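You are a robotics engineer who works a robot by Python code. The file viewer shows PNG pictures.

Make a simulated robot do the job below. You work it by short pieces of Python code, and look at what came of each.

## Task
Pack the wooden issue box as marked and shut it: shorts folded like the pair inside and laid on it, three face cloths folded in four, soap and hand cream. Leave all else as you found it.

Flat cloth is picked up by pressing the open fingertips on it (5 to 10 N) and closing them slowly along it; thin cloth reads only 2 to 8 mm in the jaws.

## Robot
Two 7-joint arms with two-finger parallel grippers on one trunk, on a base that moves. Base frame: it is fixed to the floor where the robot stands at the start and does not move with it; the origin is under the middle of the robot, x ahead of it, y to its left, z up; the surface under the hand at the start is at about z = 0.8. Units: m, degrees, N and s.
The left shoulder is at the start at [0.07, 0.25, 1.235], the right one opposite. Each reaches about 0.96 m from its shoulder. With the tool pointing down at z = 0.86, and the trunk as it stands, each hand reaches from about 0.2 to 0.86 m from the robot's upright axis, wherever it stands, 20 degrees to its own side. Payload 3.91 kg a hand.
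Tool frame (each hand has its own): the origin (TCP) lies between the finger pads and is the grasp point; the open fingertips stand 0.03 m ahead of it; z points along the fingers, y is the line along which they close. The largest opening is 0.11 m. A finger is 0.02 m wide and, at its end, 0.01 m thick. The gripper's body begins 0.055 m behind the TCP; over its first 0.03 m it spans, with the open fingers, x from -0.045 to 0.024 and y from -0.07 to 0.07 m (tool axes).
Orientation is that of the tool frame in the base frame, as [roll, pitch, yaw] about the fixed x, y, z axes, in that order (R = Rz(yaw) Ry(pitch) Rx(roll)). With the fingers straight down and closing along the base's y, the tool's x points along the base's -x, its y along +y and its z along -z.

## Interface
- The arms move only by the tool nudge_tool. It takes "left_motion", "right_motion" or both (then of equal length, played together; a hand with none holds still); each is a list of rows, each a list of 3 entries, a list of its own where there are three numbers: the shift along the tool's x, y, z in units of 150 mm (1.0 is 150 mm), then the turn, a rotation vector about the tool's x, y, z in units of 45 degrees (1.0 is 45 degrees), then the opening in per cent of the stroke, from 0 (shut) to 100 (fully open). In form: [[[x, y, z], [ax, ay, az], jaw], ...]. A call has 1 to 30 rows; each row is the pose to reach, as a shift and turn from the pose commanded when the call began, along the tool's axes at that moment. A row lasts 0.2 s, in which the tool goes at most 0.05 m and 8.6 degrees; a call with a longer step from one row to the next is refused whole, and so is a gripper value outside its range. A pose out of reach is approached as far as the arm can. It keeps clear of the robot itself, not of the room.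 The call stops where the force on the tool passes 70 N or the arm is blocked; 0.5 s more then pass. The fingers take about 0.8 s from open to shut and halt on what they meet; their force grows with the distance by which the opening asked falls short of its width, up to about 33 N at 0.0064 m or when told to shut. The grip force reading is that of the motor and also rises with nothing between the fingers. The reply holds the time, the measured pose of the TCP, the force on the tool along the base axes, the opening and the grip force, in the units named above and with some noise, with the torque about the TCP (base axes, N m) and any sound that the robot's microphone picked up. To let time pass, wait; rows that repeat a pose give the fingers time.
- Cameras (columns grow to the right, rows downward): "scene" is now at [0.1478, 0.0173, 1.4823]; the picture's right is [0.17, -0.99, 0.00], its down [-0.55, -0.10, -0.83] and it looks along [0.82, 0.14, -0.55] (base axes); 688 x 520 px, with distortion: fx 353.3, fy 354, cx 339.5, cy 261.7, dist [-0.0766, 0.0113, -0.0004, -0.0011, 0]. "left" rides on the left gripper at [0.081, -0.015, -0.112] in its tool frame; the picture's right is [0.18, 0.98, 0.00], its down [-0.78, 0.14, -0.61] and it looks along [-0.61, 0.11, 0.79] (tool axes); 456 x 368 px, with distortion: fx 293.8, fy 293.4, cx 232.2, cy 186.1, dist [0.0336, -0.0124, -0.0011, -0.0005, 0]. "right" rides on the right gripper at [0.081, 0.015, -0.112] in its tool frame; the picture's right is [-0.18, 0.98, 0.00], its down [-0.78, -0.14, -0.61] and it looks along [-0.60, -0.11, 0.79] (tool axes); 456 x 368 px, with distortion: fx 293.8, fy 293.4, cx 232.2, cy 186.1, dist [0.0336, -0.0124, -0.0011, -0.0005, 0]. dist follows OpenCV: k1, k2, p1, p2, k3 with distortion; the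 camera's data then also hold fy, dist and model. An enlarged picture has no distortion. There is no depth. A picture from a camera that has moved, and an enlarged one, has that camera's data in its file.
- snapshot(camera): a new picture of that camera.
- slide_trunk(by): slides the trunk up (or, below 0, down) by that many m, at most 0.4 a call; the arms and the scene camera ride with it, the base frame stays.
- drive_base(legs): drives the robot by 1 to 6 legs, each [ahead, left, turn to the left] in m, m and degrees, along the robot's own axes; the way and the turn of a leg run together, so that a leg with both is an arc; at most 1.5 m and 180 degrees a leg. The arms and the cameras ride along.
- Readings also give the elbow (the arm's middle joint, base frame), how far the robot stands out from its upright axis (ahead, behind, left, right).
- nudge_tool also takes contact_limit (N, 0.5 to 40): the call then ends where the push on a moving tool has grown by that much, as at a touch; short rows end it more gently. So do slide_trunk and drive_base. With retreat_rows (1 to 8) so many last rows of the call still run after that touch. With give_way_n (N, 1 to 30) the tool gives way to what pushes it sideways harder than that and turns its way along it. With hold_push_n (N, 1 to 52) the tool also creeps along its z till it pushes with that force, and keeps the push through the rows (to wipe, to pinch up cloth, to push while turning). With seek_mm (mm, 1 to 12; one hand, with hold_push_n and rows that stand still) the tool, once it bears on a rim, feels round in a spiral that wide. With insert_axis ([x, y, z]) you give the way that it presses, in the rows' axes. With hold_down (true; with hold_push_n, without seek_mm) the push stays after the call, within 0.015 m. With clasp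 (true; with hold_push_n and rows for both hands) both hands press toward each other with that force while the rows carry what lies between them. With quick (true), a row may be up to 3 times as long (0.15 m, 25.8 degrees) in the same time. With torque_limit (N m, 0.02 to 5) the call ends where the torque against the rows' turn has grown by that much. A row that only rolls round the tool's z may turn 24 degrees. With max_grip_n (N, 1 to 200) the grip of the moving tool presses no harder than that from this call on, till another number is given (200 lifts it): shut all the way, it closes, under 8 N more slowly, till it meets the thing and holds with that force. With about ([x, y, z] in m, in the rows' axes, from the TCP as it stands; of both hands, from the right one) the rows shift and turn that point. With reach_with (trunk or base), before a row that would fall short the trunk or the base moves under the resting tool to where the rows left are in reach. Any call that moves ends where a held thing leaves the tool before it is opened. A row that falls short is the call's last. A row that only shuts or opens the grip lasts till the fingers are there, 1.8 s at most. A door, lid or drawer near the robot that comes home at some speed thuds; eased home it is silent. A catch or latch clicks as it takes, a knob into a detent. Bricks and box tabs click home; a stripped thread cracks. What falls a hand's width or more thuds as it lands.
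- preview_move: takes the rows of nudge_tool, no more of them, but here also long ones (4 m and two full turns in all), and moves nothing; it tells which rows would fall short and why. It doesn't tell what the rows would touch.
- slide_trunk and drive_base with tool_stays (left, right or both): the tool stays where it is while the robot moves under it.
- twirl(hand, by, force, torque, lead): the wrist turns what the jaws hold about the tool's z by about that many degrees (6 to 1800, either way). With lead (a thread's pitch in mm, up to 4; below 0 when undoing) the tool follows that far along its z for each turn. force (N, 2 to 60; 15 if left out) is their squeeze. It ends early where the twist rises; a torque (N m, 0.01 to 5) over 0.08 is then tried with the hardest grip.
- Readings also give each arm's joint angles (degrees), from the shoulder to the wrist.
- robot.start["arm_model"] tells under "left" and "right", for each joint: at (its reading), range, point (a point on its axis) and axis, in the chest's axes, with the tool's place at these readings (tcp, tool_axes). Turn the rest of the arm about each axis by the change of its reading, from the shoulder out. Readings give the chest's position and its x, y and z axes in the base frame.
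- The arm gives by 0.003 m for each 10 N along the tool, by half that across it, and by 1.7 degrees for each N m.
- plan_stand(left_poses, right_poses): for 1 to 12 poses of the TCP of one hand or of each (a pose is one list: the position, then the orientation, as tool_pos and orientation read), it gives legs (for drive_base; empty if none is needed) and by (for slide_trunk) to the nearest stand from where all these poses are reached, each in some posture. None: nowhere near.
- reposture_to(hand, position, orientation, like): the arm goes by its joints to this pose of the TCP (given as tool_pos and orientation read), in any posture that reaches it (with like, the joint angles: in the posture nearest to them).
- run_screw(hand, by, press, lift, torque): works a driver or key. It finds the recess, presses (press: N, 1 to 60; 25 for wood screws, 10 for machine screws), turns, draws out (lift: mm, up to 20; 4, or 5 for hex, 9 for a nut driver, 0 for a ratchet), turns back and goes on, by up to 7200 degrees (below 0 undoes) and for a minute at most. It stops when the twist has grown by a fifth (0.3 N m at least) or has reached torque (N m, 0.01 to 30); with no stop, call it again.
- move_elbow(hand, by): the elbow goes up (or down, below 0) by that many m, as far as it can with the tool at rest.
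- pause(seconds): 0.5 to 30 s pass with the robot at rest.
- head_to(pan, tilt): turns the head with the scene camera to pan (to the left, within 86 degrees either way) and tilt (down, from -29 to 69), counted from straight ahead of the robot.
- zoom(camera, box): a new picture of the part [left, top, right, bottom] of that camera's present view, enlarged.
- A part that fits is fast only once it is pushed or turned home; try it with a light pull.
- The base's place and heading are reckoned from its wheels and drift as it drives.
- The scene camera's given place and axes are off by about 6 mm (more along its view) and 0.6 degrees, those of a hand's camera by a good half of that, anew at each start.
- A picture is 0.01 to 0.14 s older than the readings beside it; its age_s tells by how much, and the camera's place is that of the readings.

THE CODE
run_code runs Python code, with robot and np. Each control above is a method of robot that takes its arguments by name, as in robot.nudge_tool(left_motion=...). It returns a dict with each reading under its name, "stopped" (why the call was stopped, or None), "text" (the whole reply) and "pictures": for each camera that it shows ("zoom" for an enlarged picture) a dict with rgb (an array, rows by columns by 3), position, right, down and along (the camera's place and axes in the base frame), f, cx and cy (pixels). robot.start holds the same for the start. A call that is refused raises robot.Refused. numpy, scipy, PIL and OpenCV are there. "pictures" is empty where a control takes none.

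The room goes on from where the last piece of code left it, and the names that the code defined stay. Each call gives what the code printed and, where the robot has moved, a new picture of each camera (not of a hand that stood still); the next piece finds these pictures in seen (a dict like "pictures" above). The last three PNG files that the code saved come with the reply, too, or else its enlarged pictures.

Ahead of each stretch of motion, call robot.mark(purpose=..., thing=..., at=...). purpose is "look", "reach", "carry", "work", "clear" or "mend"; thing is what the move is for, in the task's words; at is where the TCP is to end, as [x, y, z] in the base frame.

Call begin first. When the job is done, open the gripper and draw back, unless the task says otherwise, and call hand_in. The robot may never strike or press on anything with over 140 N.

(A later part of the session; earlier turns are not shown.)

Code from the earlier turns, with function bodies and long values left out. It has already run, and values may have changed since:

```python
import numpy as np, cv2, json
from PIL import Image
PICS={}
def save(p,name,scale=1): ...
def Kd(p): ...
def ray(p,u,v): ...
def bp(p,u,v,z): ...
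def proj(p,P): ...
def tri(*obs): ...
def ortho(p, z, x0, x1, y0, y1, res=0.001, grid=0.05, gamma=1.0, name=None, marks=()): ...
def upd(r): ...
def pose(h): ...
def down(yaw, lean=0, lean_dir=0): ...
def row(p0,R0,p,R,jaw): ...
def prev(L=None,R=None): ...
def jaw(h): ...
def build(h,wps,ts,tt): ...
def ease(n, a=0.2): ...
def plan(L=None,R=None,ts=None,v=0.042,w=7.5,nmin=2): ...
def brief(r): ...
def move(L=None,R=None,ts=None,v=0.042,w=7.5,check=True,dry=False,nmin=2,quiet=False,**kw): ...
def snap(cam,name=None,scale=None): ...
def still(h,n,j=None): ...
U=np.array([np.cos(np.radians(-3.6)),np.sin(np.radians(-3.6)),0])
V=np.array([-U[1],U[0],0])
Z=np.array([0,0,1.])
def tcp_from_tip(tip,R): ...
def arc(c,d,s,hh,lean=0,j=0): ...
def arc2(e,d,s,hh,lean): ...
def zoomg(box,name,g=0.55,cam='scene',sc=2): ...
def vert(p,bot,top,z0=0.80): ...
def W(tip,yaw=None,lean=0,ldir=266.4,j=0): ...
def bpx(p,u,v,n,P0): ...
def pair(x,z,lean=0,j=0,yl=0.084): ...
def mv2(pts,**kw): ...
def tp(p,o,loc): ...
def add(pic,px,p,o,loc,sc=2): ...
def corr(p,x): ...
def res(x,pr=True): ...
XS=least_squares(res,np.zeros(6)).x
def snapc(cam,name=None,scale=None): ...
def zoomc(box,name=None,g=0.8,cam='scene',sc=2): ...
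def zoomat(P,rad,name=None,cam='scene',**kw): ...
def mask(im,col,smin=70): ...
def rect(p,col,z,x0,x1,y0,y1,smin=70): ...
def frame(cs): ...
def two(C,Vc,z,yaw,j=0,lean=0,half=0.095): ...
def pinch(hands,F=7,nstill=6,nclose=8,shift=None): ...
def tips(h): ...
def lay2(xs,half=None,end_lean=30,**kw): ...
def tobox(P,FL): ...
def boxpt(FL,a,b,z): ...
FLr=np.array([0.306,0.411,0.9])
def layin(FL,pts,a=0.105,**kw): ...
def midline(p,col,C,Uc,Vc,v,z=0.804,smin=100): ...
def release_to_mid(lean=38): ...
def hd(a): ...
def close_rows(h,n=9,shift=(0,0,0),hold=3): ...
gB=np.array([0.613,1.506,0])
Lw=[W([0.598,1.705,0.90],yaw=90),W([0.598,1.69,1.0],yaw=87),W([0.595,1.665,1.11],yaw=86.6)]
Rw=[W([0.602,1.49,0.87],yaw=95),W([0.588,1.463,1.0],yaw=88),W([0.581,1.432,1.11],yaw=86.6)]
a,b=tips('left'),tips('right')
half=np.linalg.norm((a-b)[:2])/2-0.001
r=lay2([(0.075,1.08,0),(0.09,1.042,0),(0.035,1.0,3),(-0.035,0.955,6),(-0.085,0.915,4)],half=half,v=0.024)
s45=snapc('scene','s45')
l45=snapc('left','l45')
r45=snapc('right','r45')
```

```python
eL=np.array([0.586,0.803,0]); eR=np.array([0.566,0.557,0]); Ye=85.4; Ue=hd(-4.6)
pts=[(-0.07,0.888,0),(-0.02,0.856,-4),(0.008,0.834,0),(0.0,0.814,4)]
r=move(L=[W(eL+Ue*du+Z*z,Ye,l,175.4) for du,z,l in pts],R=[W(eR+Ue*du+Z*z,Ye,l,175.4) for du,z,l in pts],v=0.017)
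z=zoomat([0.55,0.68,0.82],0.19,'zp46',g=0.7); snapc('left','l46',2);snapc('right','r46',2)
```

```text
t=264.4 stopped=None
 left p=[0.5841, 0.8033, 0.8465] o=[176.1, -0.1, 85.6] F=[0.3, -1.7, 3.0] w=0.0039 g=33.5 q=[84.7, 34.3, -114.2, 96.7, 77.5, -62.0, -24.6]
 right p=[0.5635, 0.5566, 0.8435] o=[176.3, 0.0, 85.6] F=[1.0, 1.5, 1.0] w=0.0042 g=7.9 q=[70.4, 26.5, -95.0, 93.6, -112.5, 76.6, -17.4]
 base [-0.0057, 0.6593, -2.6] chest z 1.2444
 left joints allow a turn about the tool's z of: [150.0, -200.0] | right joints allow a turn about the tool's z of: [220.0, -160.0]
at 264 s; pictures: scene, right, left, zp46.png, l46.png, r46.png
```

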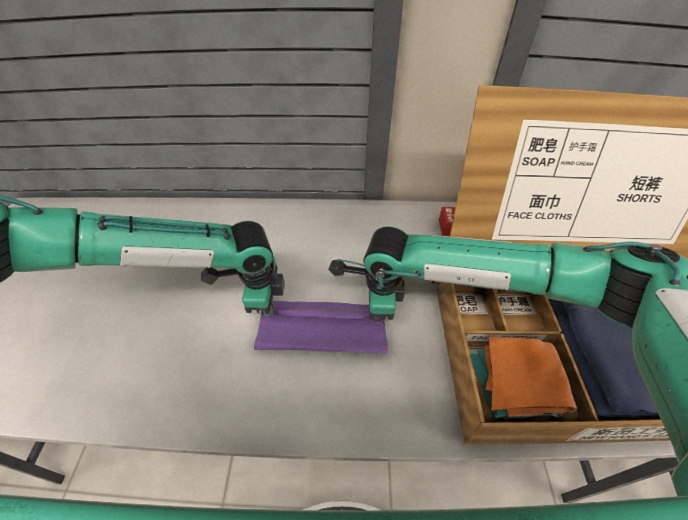

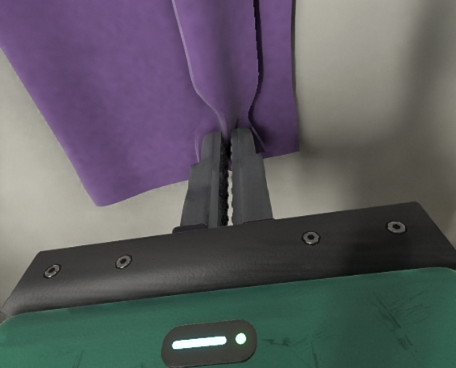

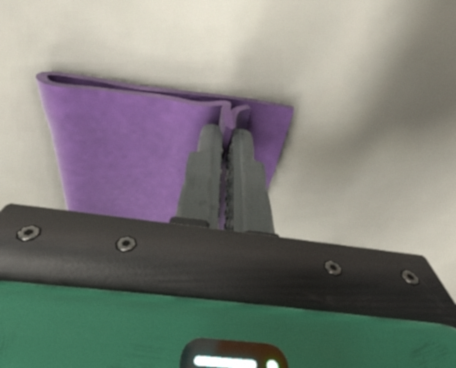

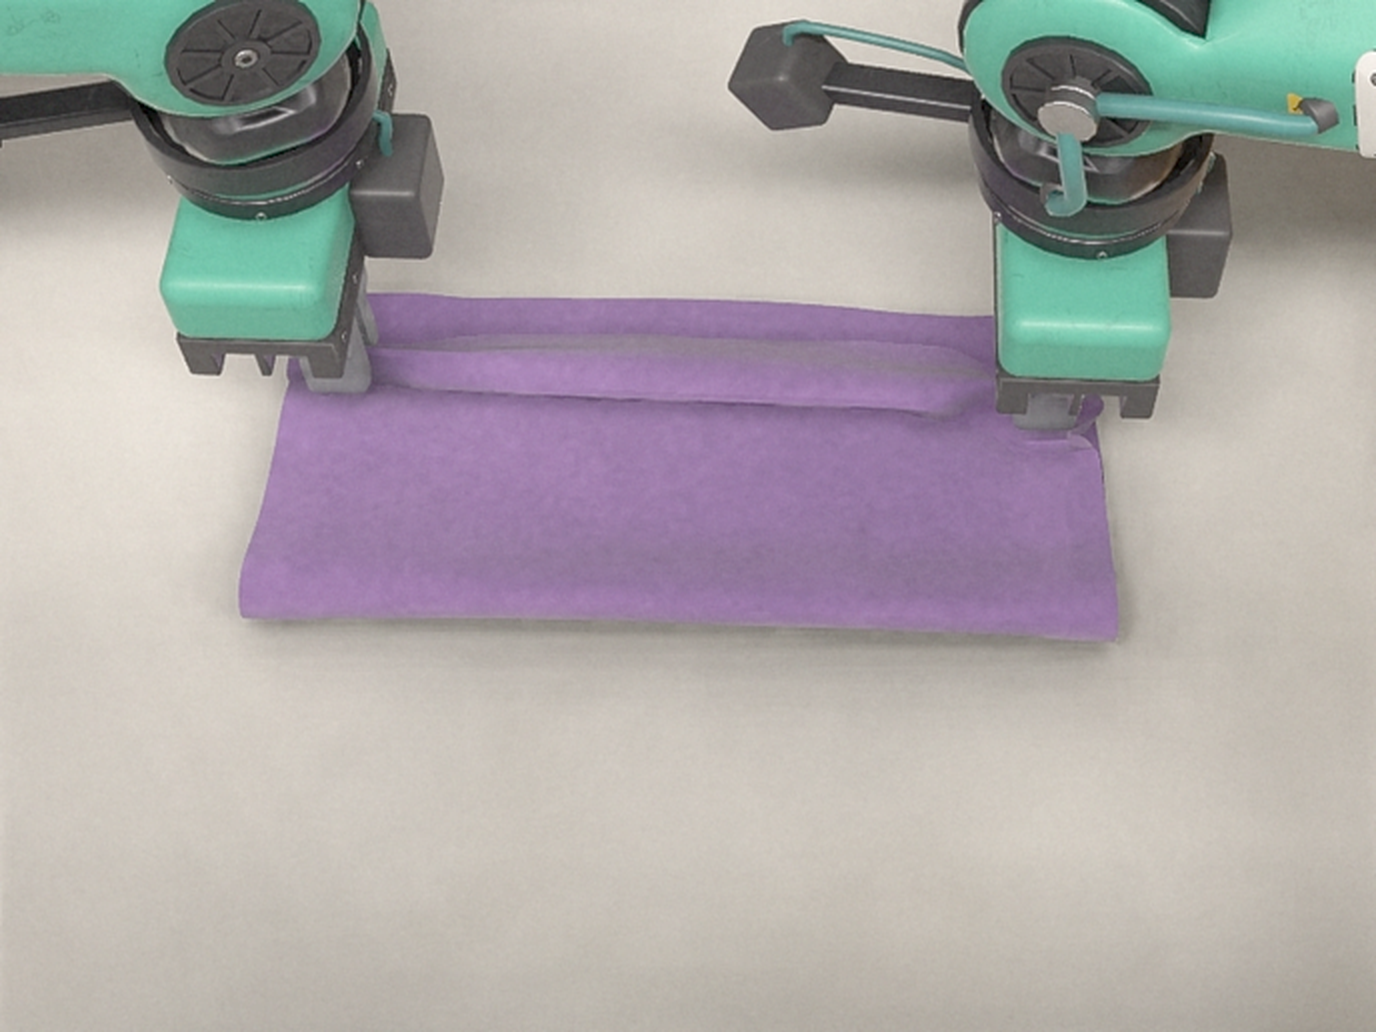

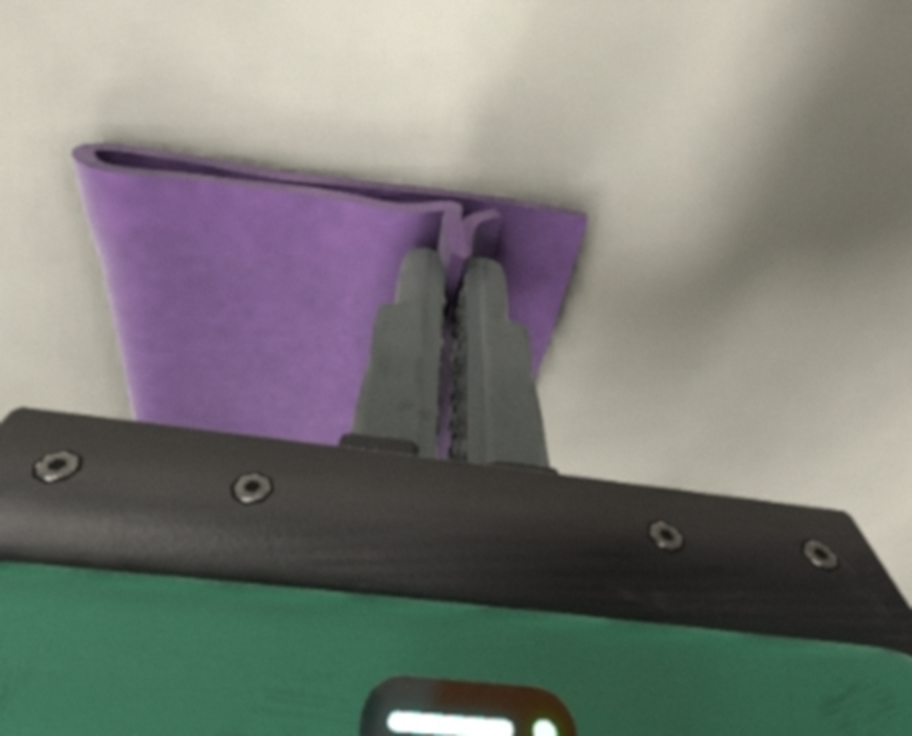

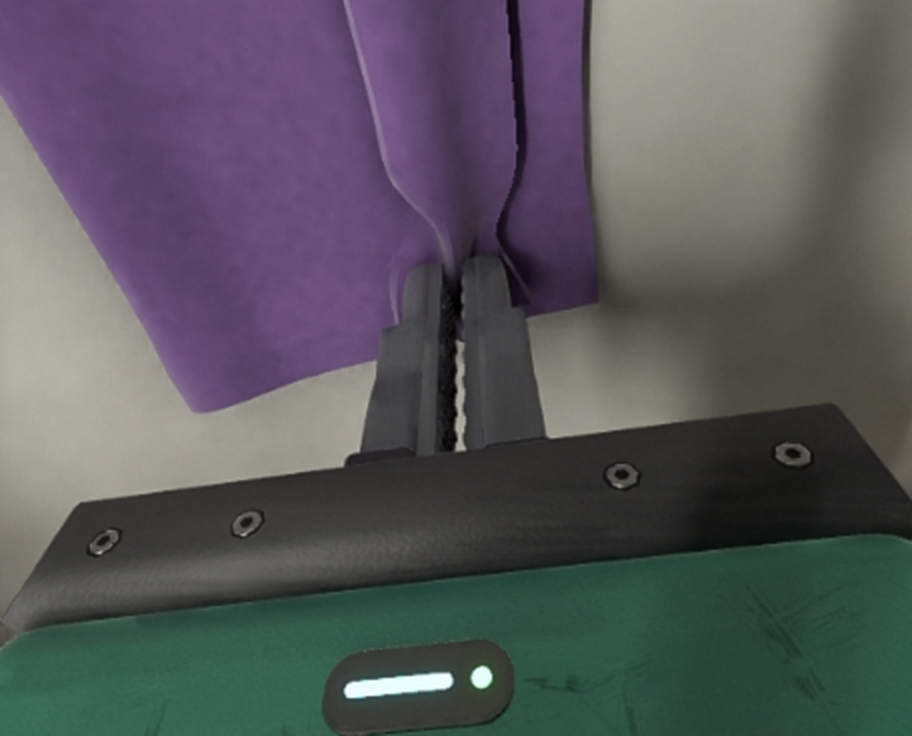

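```python
robot.mark(purpose="reach",thing="purple face cloth (middle of the doubled strip)",at=[0.54,0.675,0.838])
a,b=tips('left'),tips('right'); mid=(a+b)/2-U*0.03; mid[2]=0
Lw=[W(a+Ue*0.015+Z*0.004,Ye,2,175.4,0.036),W(a+Ue*0.022+Z*0.04,Ye,0,175.4,0.045),W(a+Z*0.11+V*0.04,86.4,0,176.4,0.05),W(a+Z*0.18+V*0.11-U*0.05,86.4,0,176.4,0.05)]
Rw=[W(b+Ue*0.015+Z*0.005,Ye,2,175.4,0.036),W(b+Ue*0.022+Z*0.04,Ye,0,175.4,0.045),W(b+Z*0.095+V*0.03,125,0,176.4,0.05),W(mid+Z*0.915-U*0.01,175.4,0,176.4,0.055)]
r=move(L=Lw,R=Rw,ts=[4,6.5,12.5,20],nmin=19)
s47=snapc('scene','s47'); r47=snapc('right','r47'); l47=snapc('left','l47')
Image.fromarray(np.hstack([ortho(q,0.81,0.40,0.70,0.46,0.88,res=0.001,grid=0.05) for q in (l47,r47,s47)])).save('o47.png')
z=zoomat([0.55,0.68,0.82],0.19,'zp47',g=0.7)
z=zoomat([0.40,0.31,0.84],0.14,'z47')
```

```text
t=269.2 stopped=None
 left p=[0.5434, 0.9161, 1.0245] o=[179.8, 0.1, 86.1] F=[0.1, 0.3, -0.3] w=0.0512 g=0.1 q=[102.1, 55.2, -109.7, 112.4, 92.5, -78.2, -35.4]
 right p=[0.5363, 0.683, 0.944] o=[-179.8, 0.0, 175.0] F=[0.0, -0.1, -0.2] w=0.0554 g=0.1 q=[80.9, 12.1, -95.0, 92.5, -99.5, 83.7, -96.3]
 base [-0.0058, 0.6593, -2.6] chest z 1.2452
 left joints allow a turn about the tool's z of: [130.0, -200.0] | right joints allow a turn about the tool's z of: [280.0, -70.0]
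at 269 s; pictures: scene, right, left, o47.png, zp47.png, z47.png
```

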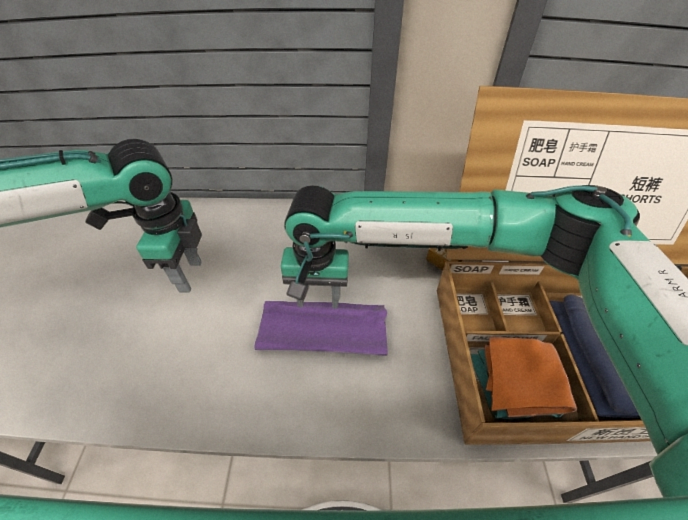

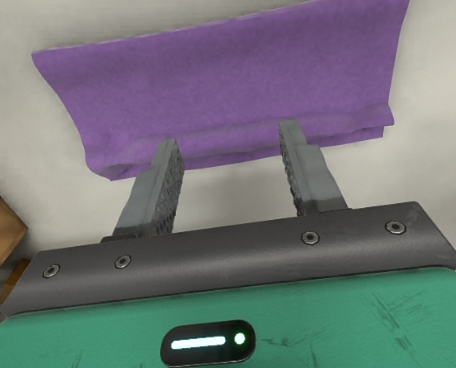

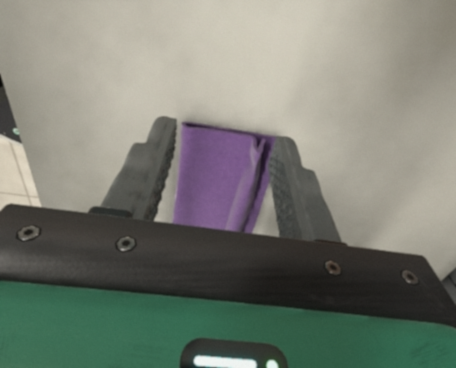

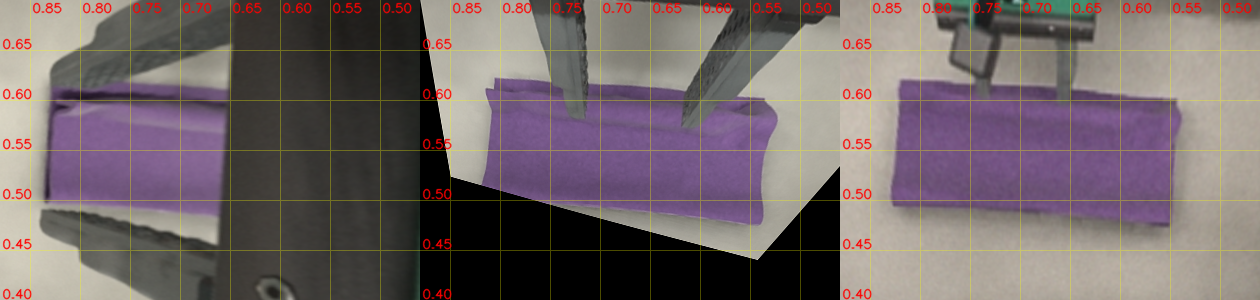

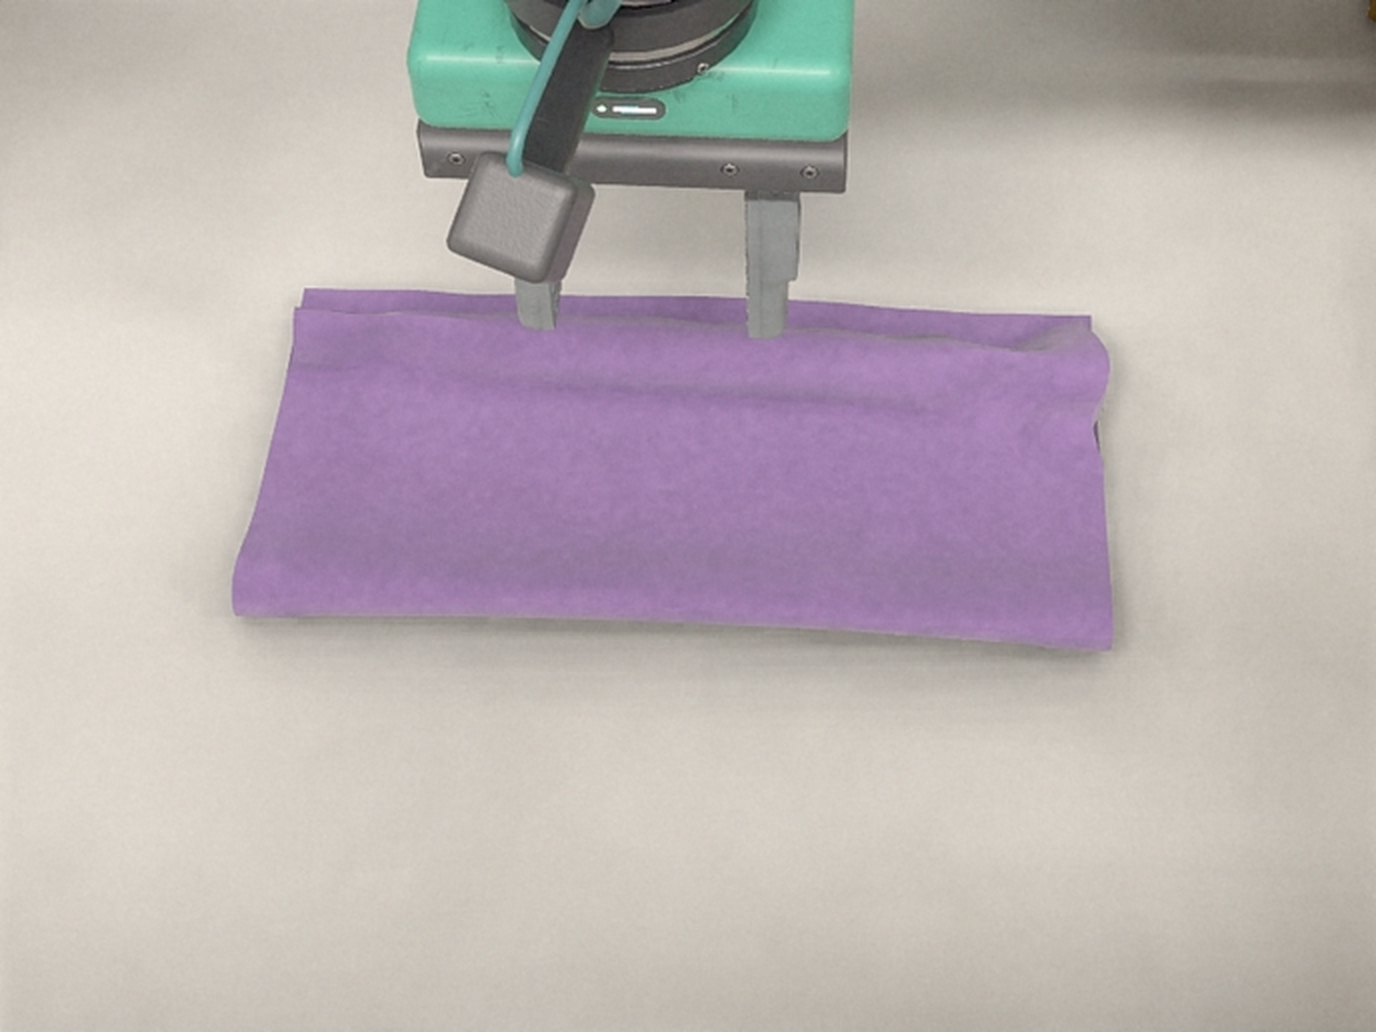

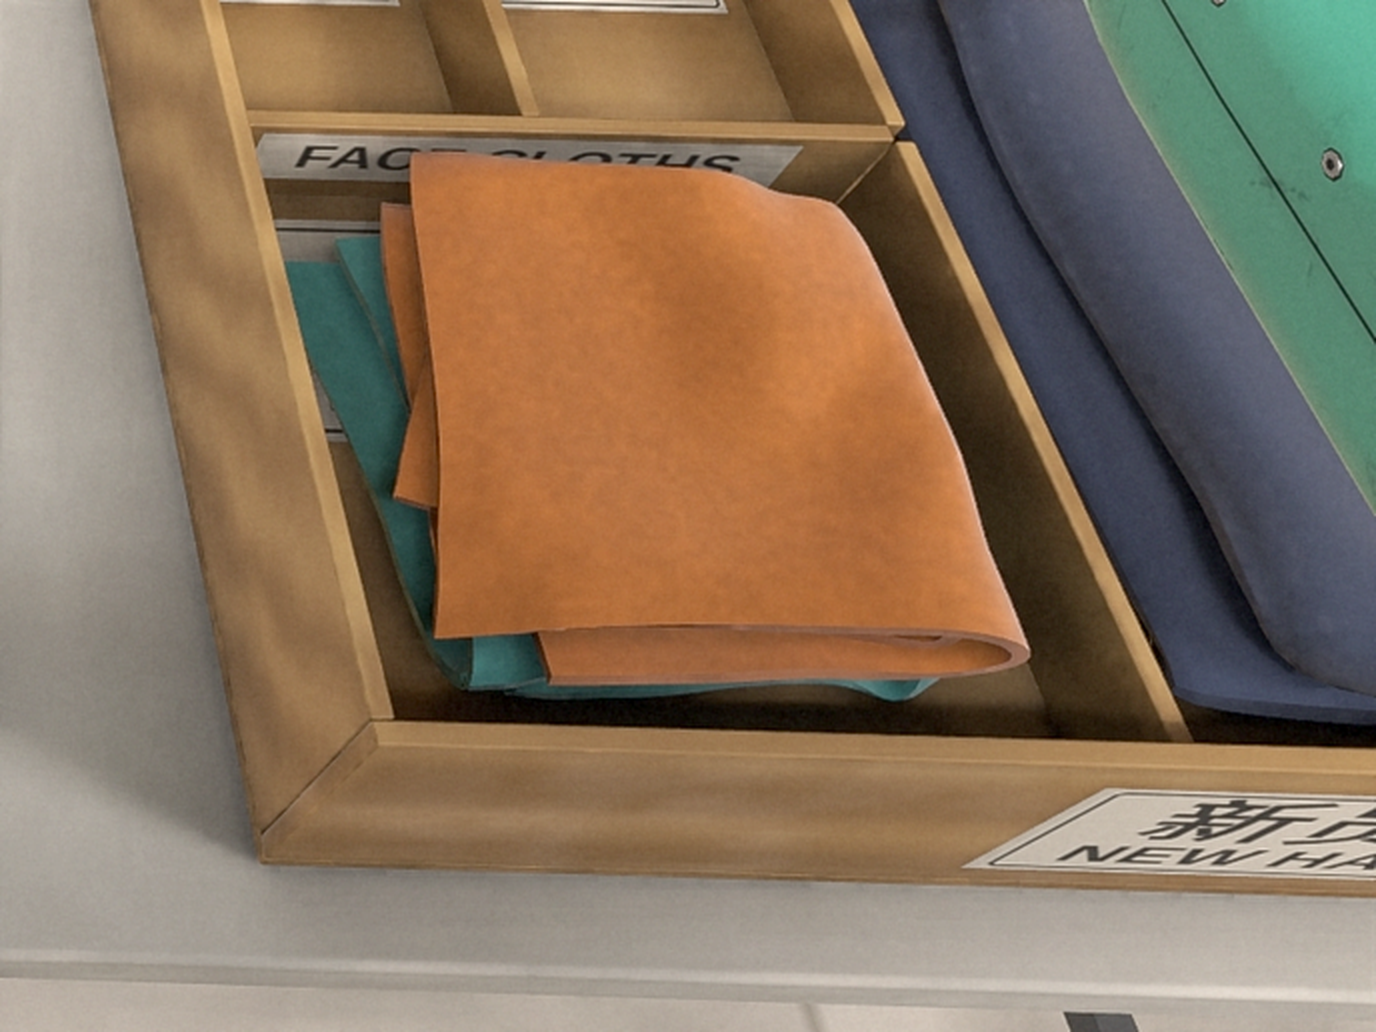

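```python
zoomc([60,90,240,200],'zr47a',cam='right',g=0.7,sc=2.6);zoomc([260,60,420,170],'zr47b',cam='right',g=0.7,sc=2.6);zoomc([160,105,300,235],'zl47',cam='left',g=0.7,sc=2.6)
print('orange top',tri((PICS['z37'],408/2,125/2),(PICS['r37'],298/2,233/2)),tri((PICS['z37'],826/2,170/2),(PICS['r37'],78/2,262/2)))
```

```text
orange top (array([0.4902, 0.338 , 0.8574]), [0.003266058763356391, 0.0032660587633564276]) (array([0.4585, 0.2339, 0.8807]), [0.00015742165257728126, 0.00015742165257736054])
at 269 s; pictures: zr47a.png, zr47b.png, zl47.png
```

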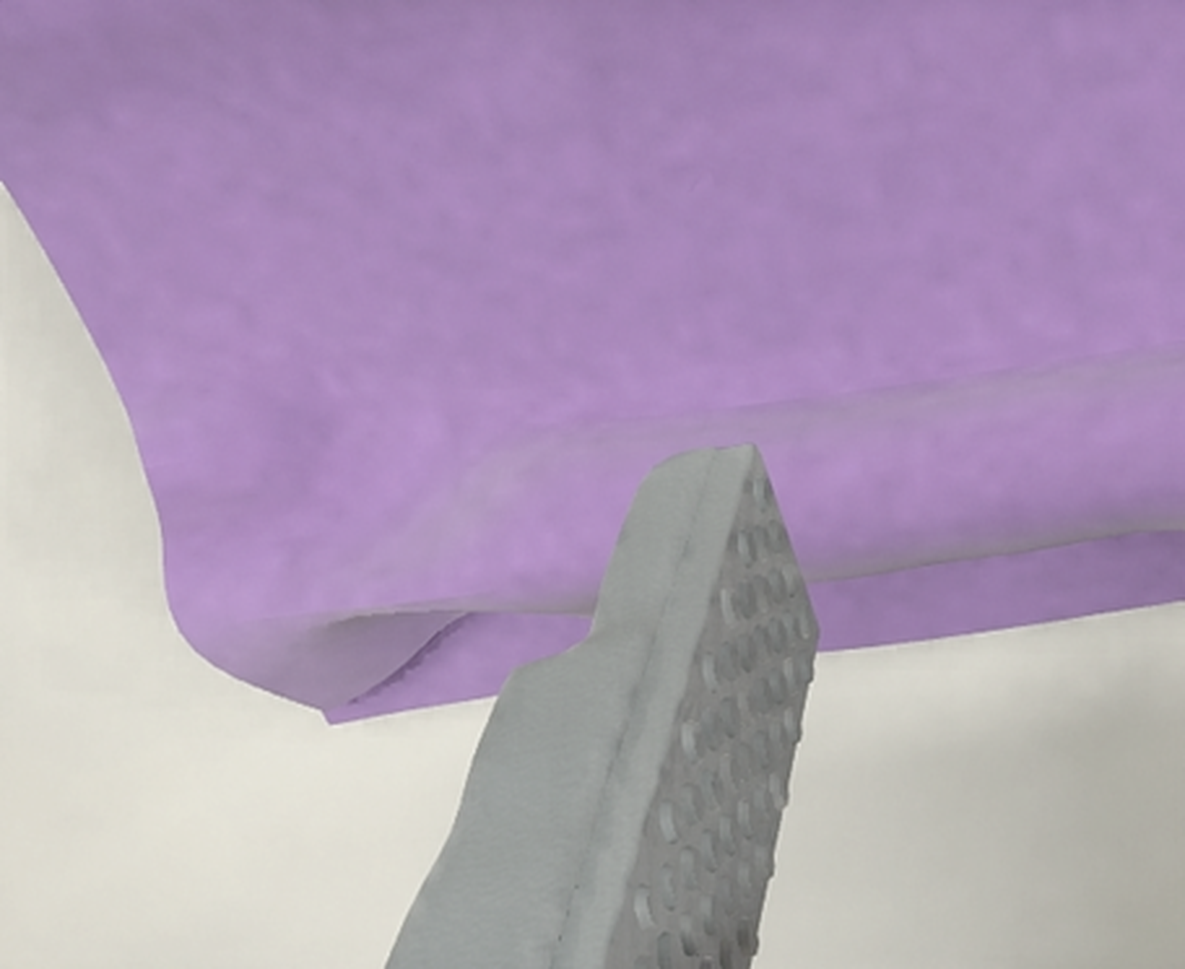

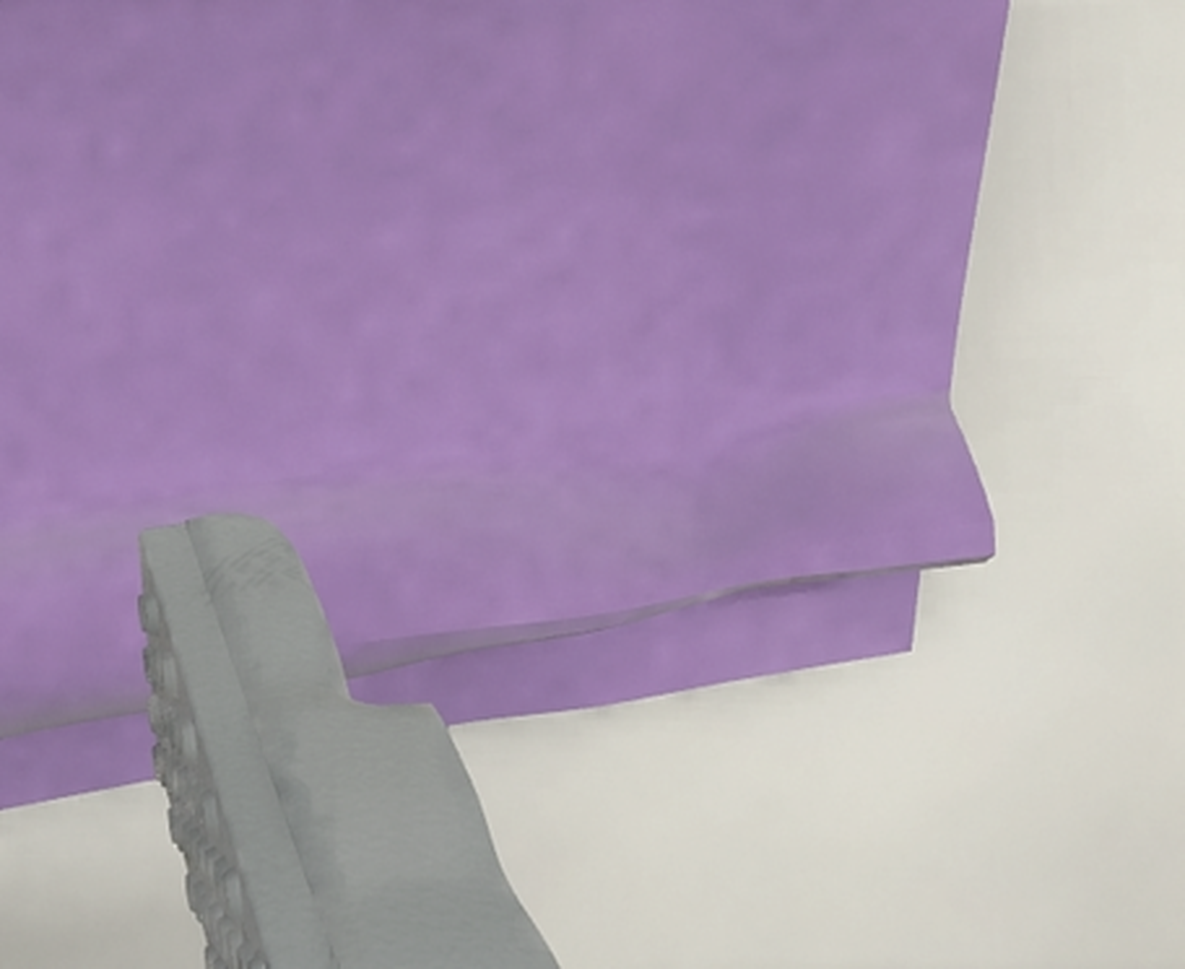

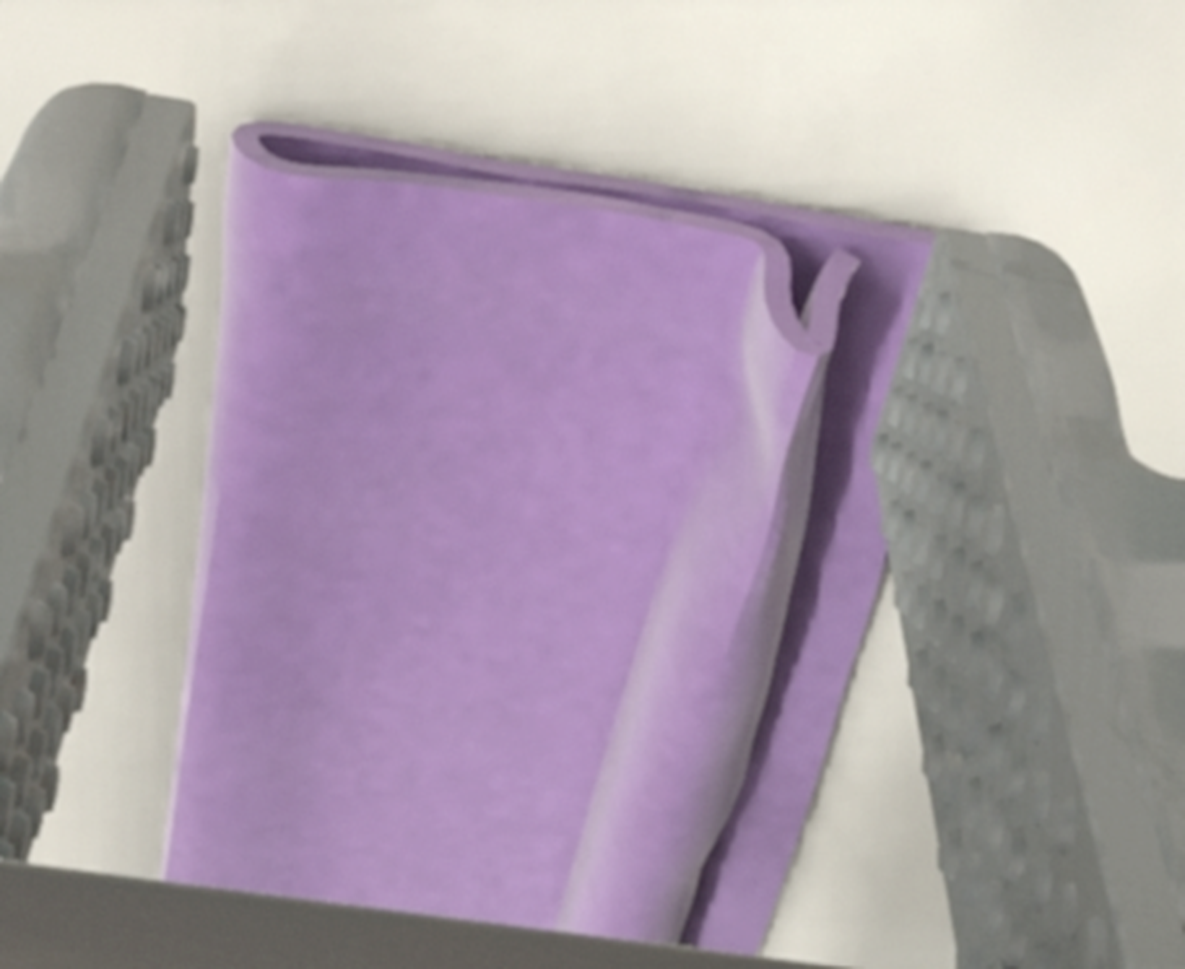

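```python
d=bp(PICS['z47'],374/2,721/2,0.9)-bp(PICS['z30'],378/2,694/2,0.9); FLr3=FLr+d; print(d,FLr3)
g=np.array([0.549,0.675]); Y2=175.6
r=move(R=[W([*g,0.85],yaw=Y2,j=0.056),W([*g,0.816],yaw=Y2,j=0.056)],v=0.03,quiet=True,check=False)
r=pinch(['right'],F=8,nstill=5,nclose=6)
robot.mark(purpose="carry",thing="purple face cloth (folded in four)",at=[0.41,0.25,0.90])
r=move(R=[W([*g,0.90],yaw=Y2),W([0.515,0.65,0.98],yaw=176),W(boxpt(FLr3,0.11,-0.12,1.015),175.5)],v=0.03)
z=zoomat([0.43,0.52,0.96],0.13,'z48'); snapc('right','r48',2)
```

```text
[-0.0069  0.0053 -0.    ] [0.2991 0.4163 0.9   ]
t=273.7 stopped=None
 left p=[0.5425, 0.9162, 1.0247] o=[179.8, 0.2, 86.2] F=[0.2, 0.2, -0.6] w=0.0512 g=0.0 q=[102.1, 55.2, -109.7, 112.4, 92.5, -78.2, -35.4]
 right p=[0.5496, 0.6746, 0.8379] o=[179.8, 0.1, 175.8] F=[-0.1, 0.1, 7.8] w=0.0104 g=30.3 q=[73.1, 10.9, -100.0, 84.1, -105.9, 75.3, -101.8]
 base [-0.0058, 0.6593, -2.6] chest z 1.2453
 right joints allow a turn about the tool's z of: [300.0, -70.0]
t=277.3 stopped=None
 left p=[0.5429, 0.9161, 1.0248] o=[179.9, 0.1, 86.1] F=[-0.2, 0.2, -0.2] w=0.0512 g=0.1 q=[102.1, 55.2, -109.6, 112.4, 92.5, -78.2, -35.5]
 right p=[0.4164, 0.5284, 1.0419] o=[-179.9, 0.1, 175.6] F=[0.1, 0.0, -1.1] w=0.0095 g=27.1 q=[87.5, 38.5, -89.4, 127.4, -92.4, 90.4, -89.3]
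 base [-0.0057, 0.6593, -2.6] chest z 1.2453
 right joints allow a turn about the tool's z of: [260.0, -80.0]
at 279 s; pictures: scene, right, z48.png, r48.png
```

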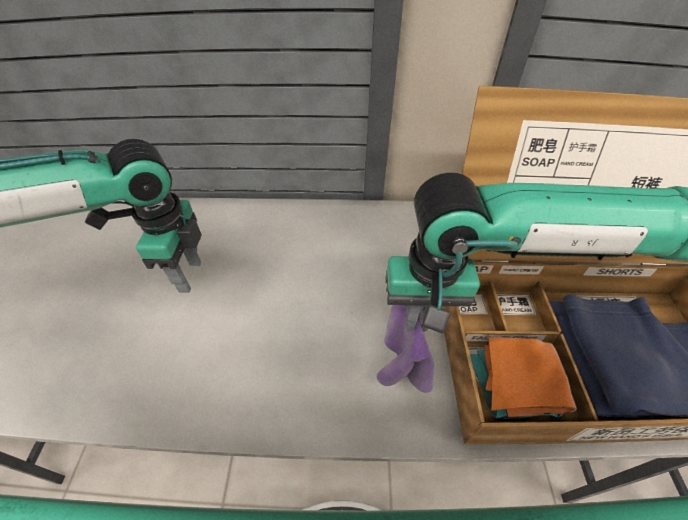

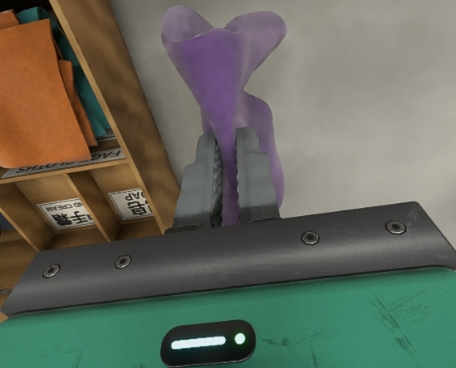

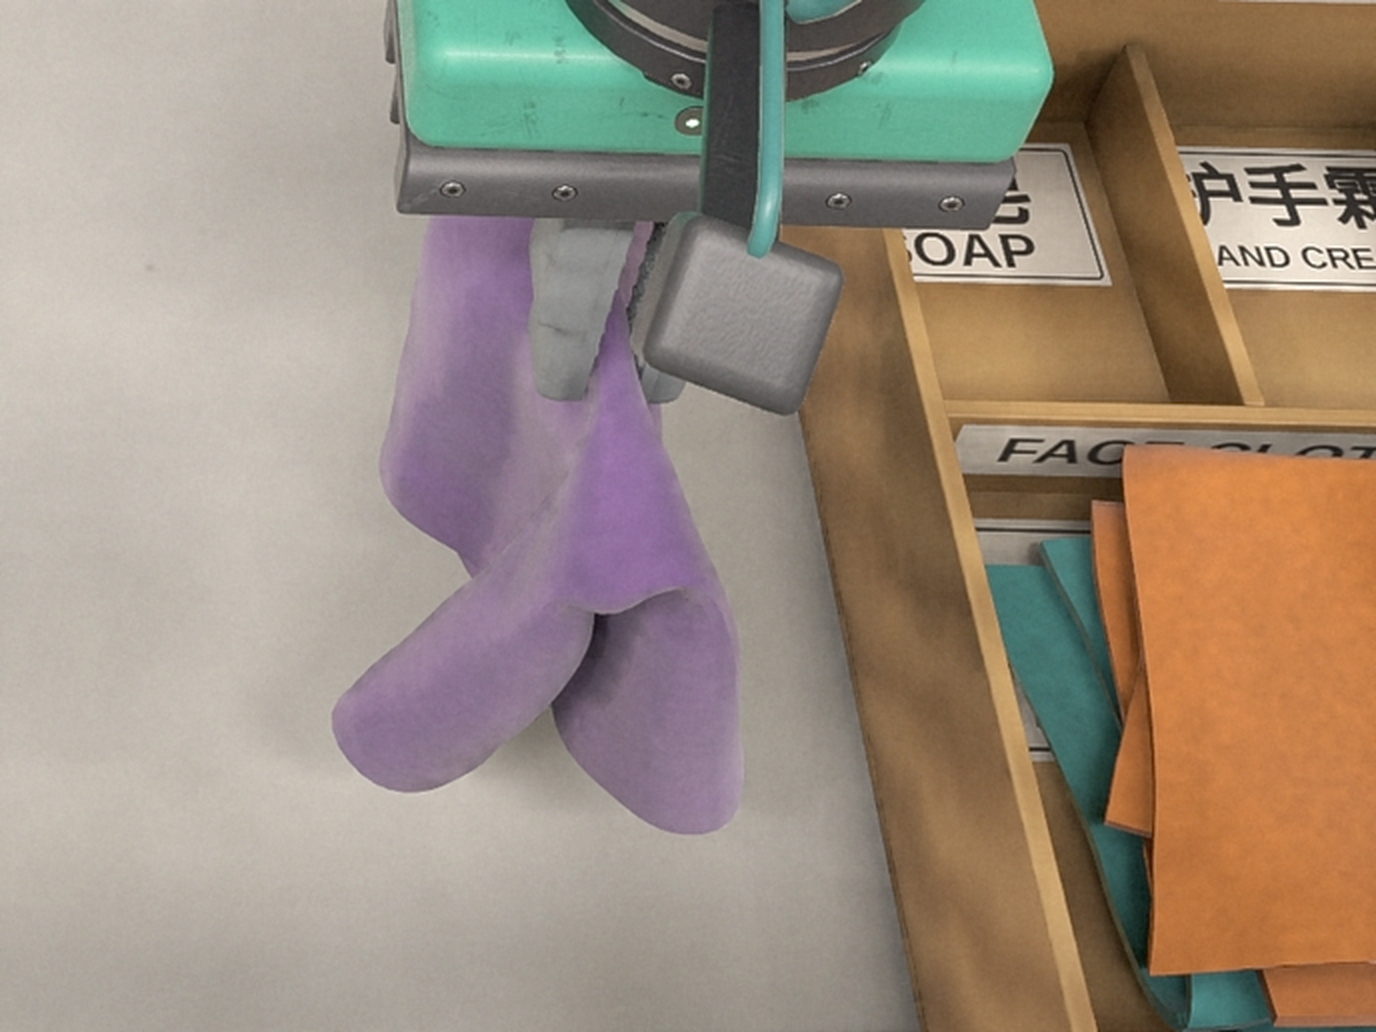

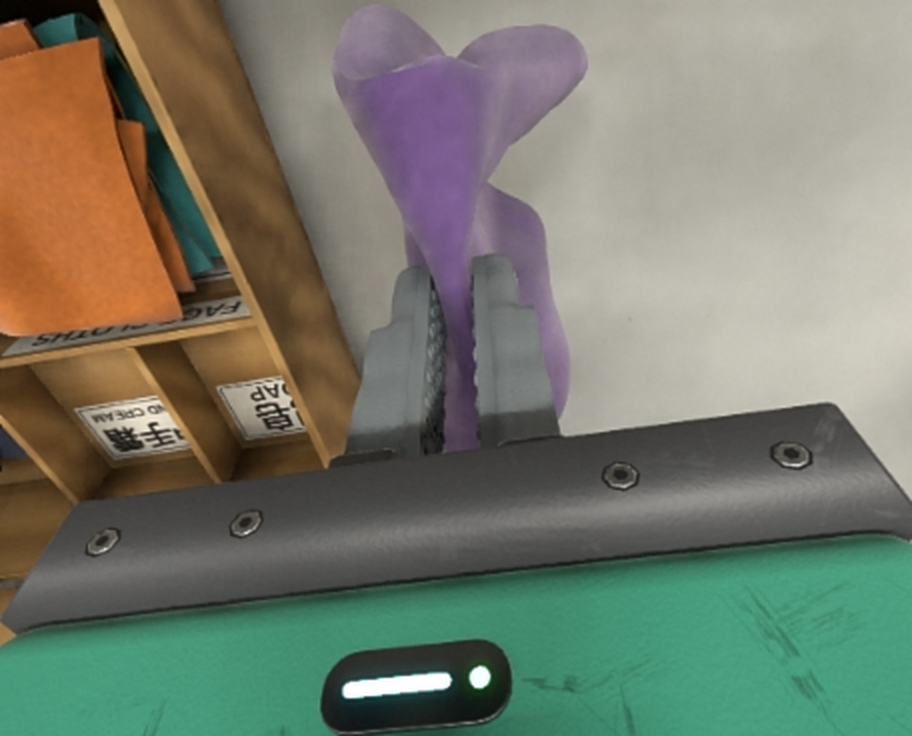

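```python
pts=[(-0.06,1.0,0),(0.0,0.98,3),(0.06,0.955,8),(0.11,0.922,16),(0.143,0.896,22),(0.160,0.880,26)]
r=move(R=[W(boxpt(FLr3,0.102,b,z),175.6,l,266.6,0) for b,z,l in pts],v=0.02)
z=zoomat([0.40,0.31,0.85],0.14,'z49'); snapc('right','r49',2)
```

```text
t=285.5 stopped=None
 left p=[0.5427, 0.915, 1.0253] o=[179.9, 0.1, 86.1] F=[-0.2, 0.2, -0.6] w=0.0512 g=0.1 q=[102.2, 55.2, -109.6, 112.3, 92.7, -78.3, -35.6]
 right p=[0.3894, 0.2386, 0.9065] o=[154.2, -0.6, 175.7] F=[0.1, 0.3, -0.6] w=0.0087 g=22.6 q=[68.0, 86.5, -94.1, 115.5, -76.8, 55.7, -159.3]
 base [-0.0058, 0.6593, -2.6] chest z 1.244
 right joints allow a turn about the tool's z of: [330.0, -10.0]
at 286 s; pictures: scene, right, z49.png, r49.png
```

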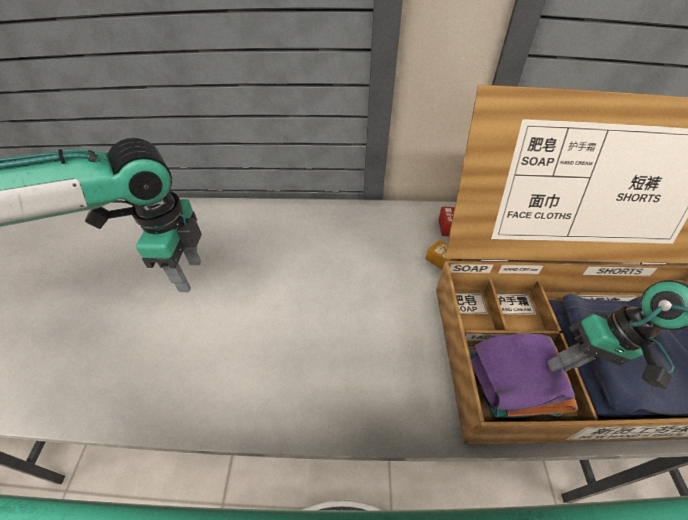

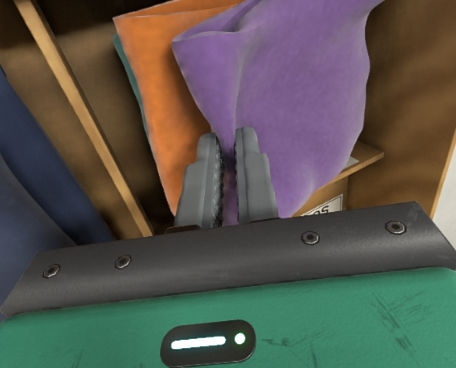

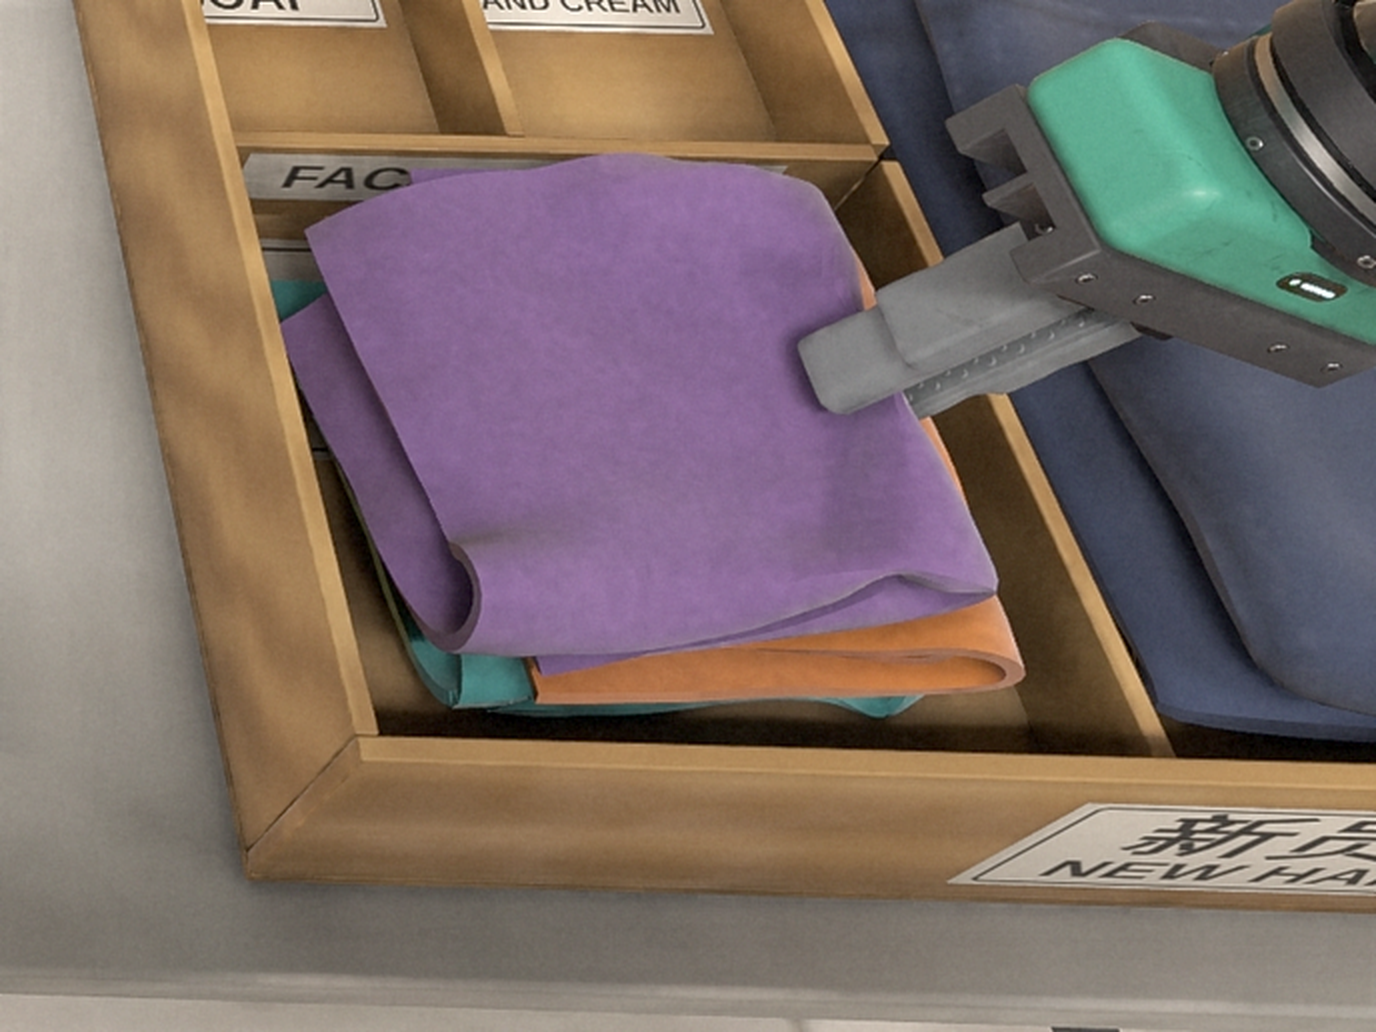

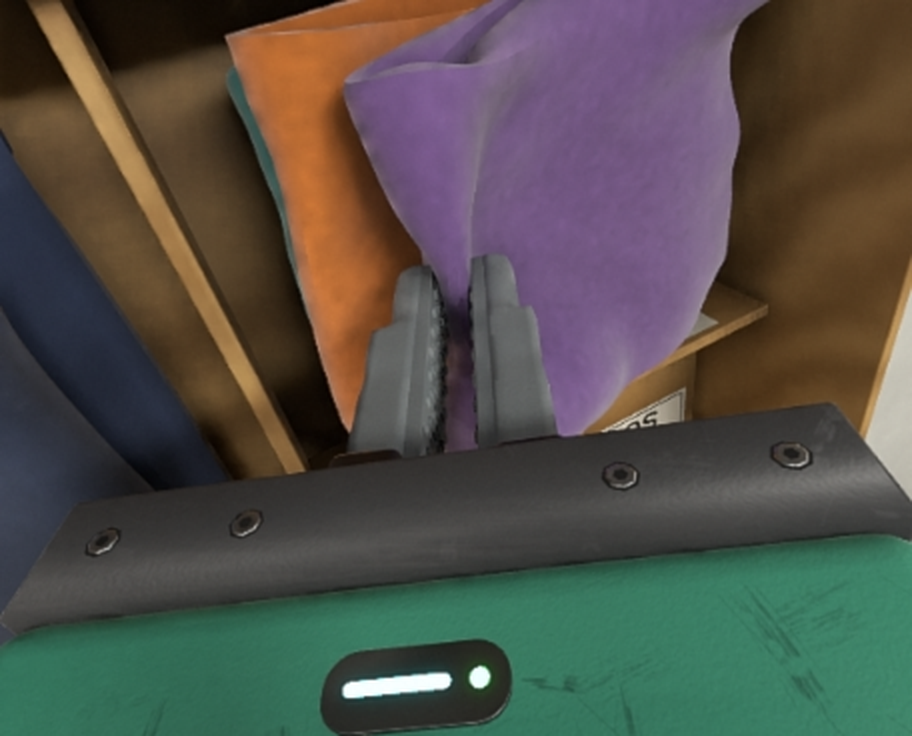

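```python
robot.mark(purpose="clear",thing="purple face cloth",at=[0.40,0.27,1.05])
r=move(R=[W(boxpt(FLr3,0.099,0.163,0.878),175.6,26,266.6,0.0),W(boxpt(FLr3,0.099,0.165,0.881),175.6,26,266.6,0.028),W(boxpt(FLr3,0.099,0.182,0.915),174,22,266.6,0.034),W(boxpt(FLr3,0.085,0.19,0.97),170,8,266.6,0.045),W(boxpt(FLr3,0.06,0.21,1.02),165,0,266.6,0.05)],ts=[2,5,7.5,11,14],nmin=14)
z=zoomat([0.40,0.31,0.85],0.14,'z50'); r50=snapc('right','r50',2)
z6c=corr(PICS['z6'],XS); s=1.5
cream={'TNL':(408,268),'TNR':(551,270),'TFL':(346,139),'TFR':(480,142),'BNL':(356,368),'BNR':(490,371),'BFL':(293,241)}
soap={'TL':(313,471),'TF':(384,396),'TN':(534,593),'BL':(269,546),'BN':(484,671)}
print('cream',vert(z6c,np.array(cream['BNL'])/s,np.array(cream['TNL'])/s),vert(z6c,np.array(cream['BNR'])/s,np.array(cream['TNR'])/s),vert(z6c,np.array(cream['BFL'])/s,np.array(cream['TFL'])/s))
print('soap',vert(z6c,np.array(soap['BL'])/s,np.array(soap['TL'])/s),vert(z6c,np.array(soap['BN'])/s,np.array(soap['TN'])/s))
print('box BL top',bp(z6c,563/s,572/s,0.9),'lid bottom corner',bp(z6c,558/s,550/s,0.905))
z=zoomat([0.76,0.36,0.83],0.11,'z50b')
```

```text
t=288.9 stopped=None
 left p=[0.5428, 0.9151, 1.0252] o=[179.9, 0.1, 86.2] F=[-0.1, -0.1, -0.4] w=0.0512 g=0.0 q=[102.2, 55.1, -109.6, 112.2, 92.7, -78.3, -35.6]
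 right p=[0.3457, 0.2019, 1.05] o=[179.8, 0.0, 164.9] F=[0.0, -0.3, -0.3] w=0.0496 g=0.1 q=[77.9, 94.2, -78.9, 131.3, -90.0, 88.4, -130.4]
 base [-0.0058, 0.6593, -2.6] chest z 1.244
 right joints allow a turn about the tool's z of: [300.0, -40.0]
cream (array([0.8429, 0.3535, 0.8   ]), np.float64(0.8480000000000001), np.float64(2.1775573143333724)) (array([0.8398, 0.3058, 0.8   ]), np.float64(0.8490000000000001), np.float64(0.5168946555726275)) (array([0.9116, 0.3505, 0.8   ]), np.float64(0.8500000000000001), np.float64(0.7997055519323409))
soap (array([0.7586, 0.4168, 0.8   ]), np.float64(0.8375), np.float64(1.0842783846288067)) (array([0.7024, 0.367 , 0.8   ]), np.float64(0.8385), np.float64(2.186054592133822))
box BL top [0.6596 0.4062 0.9   ] lid bottom corner [0.6636 0.4081 0.905 ]
at 289 s; pictures: scene, right, z50.png, r50.png, z50b.png
```

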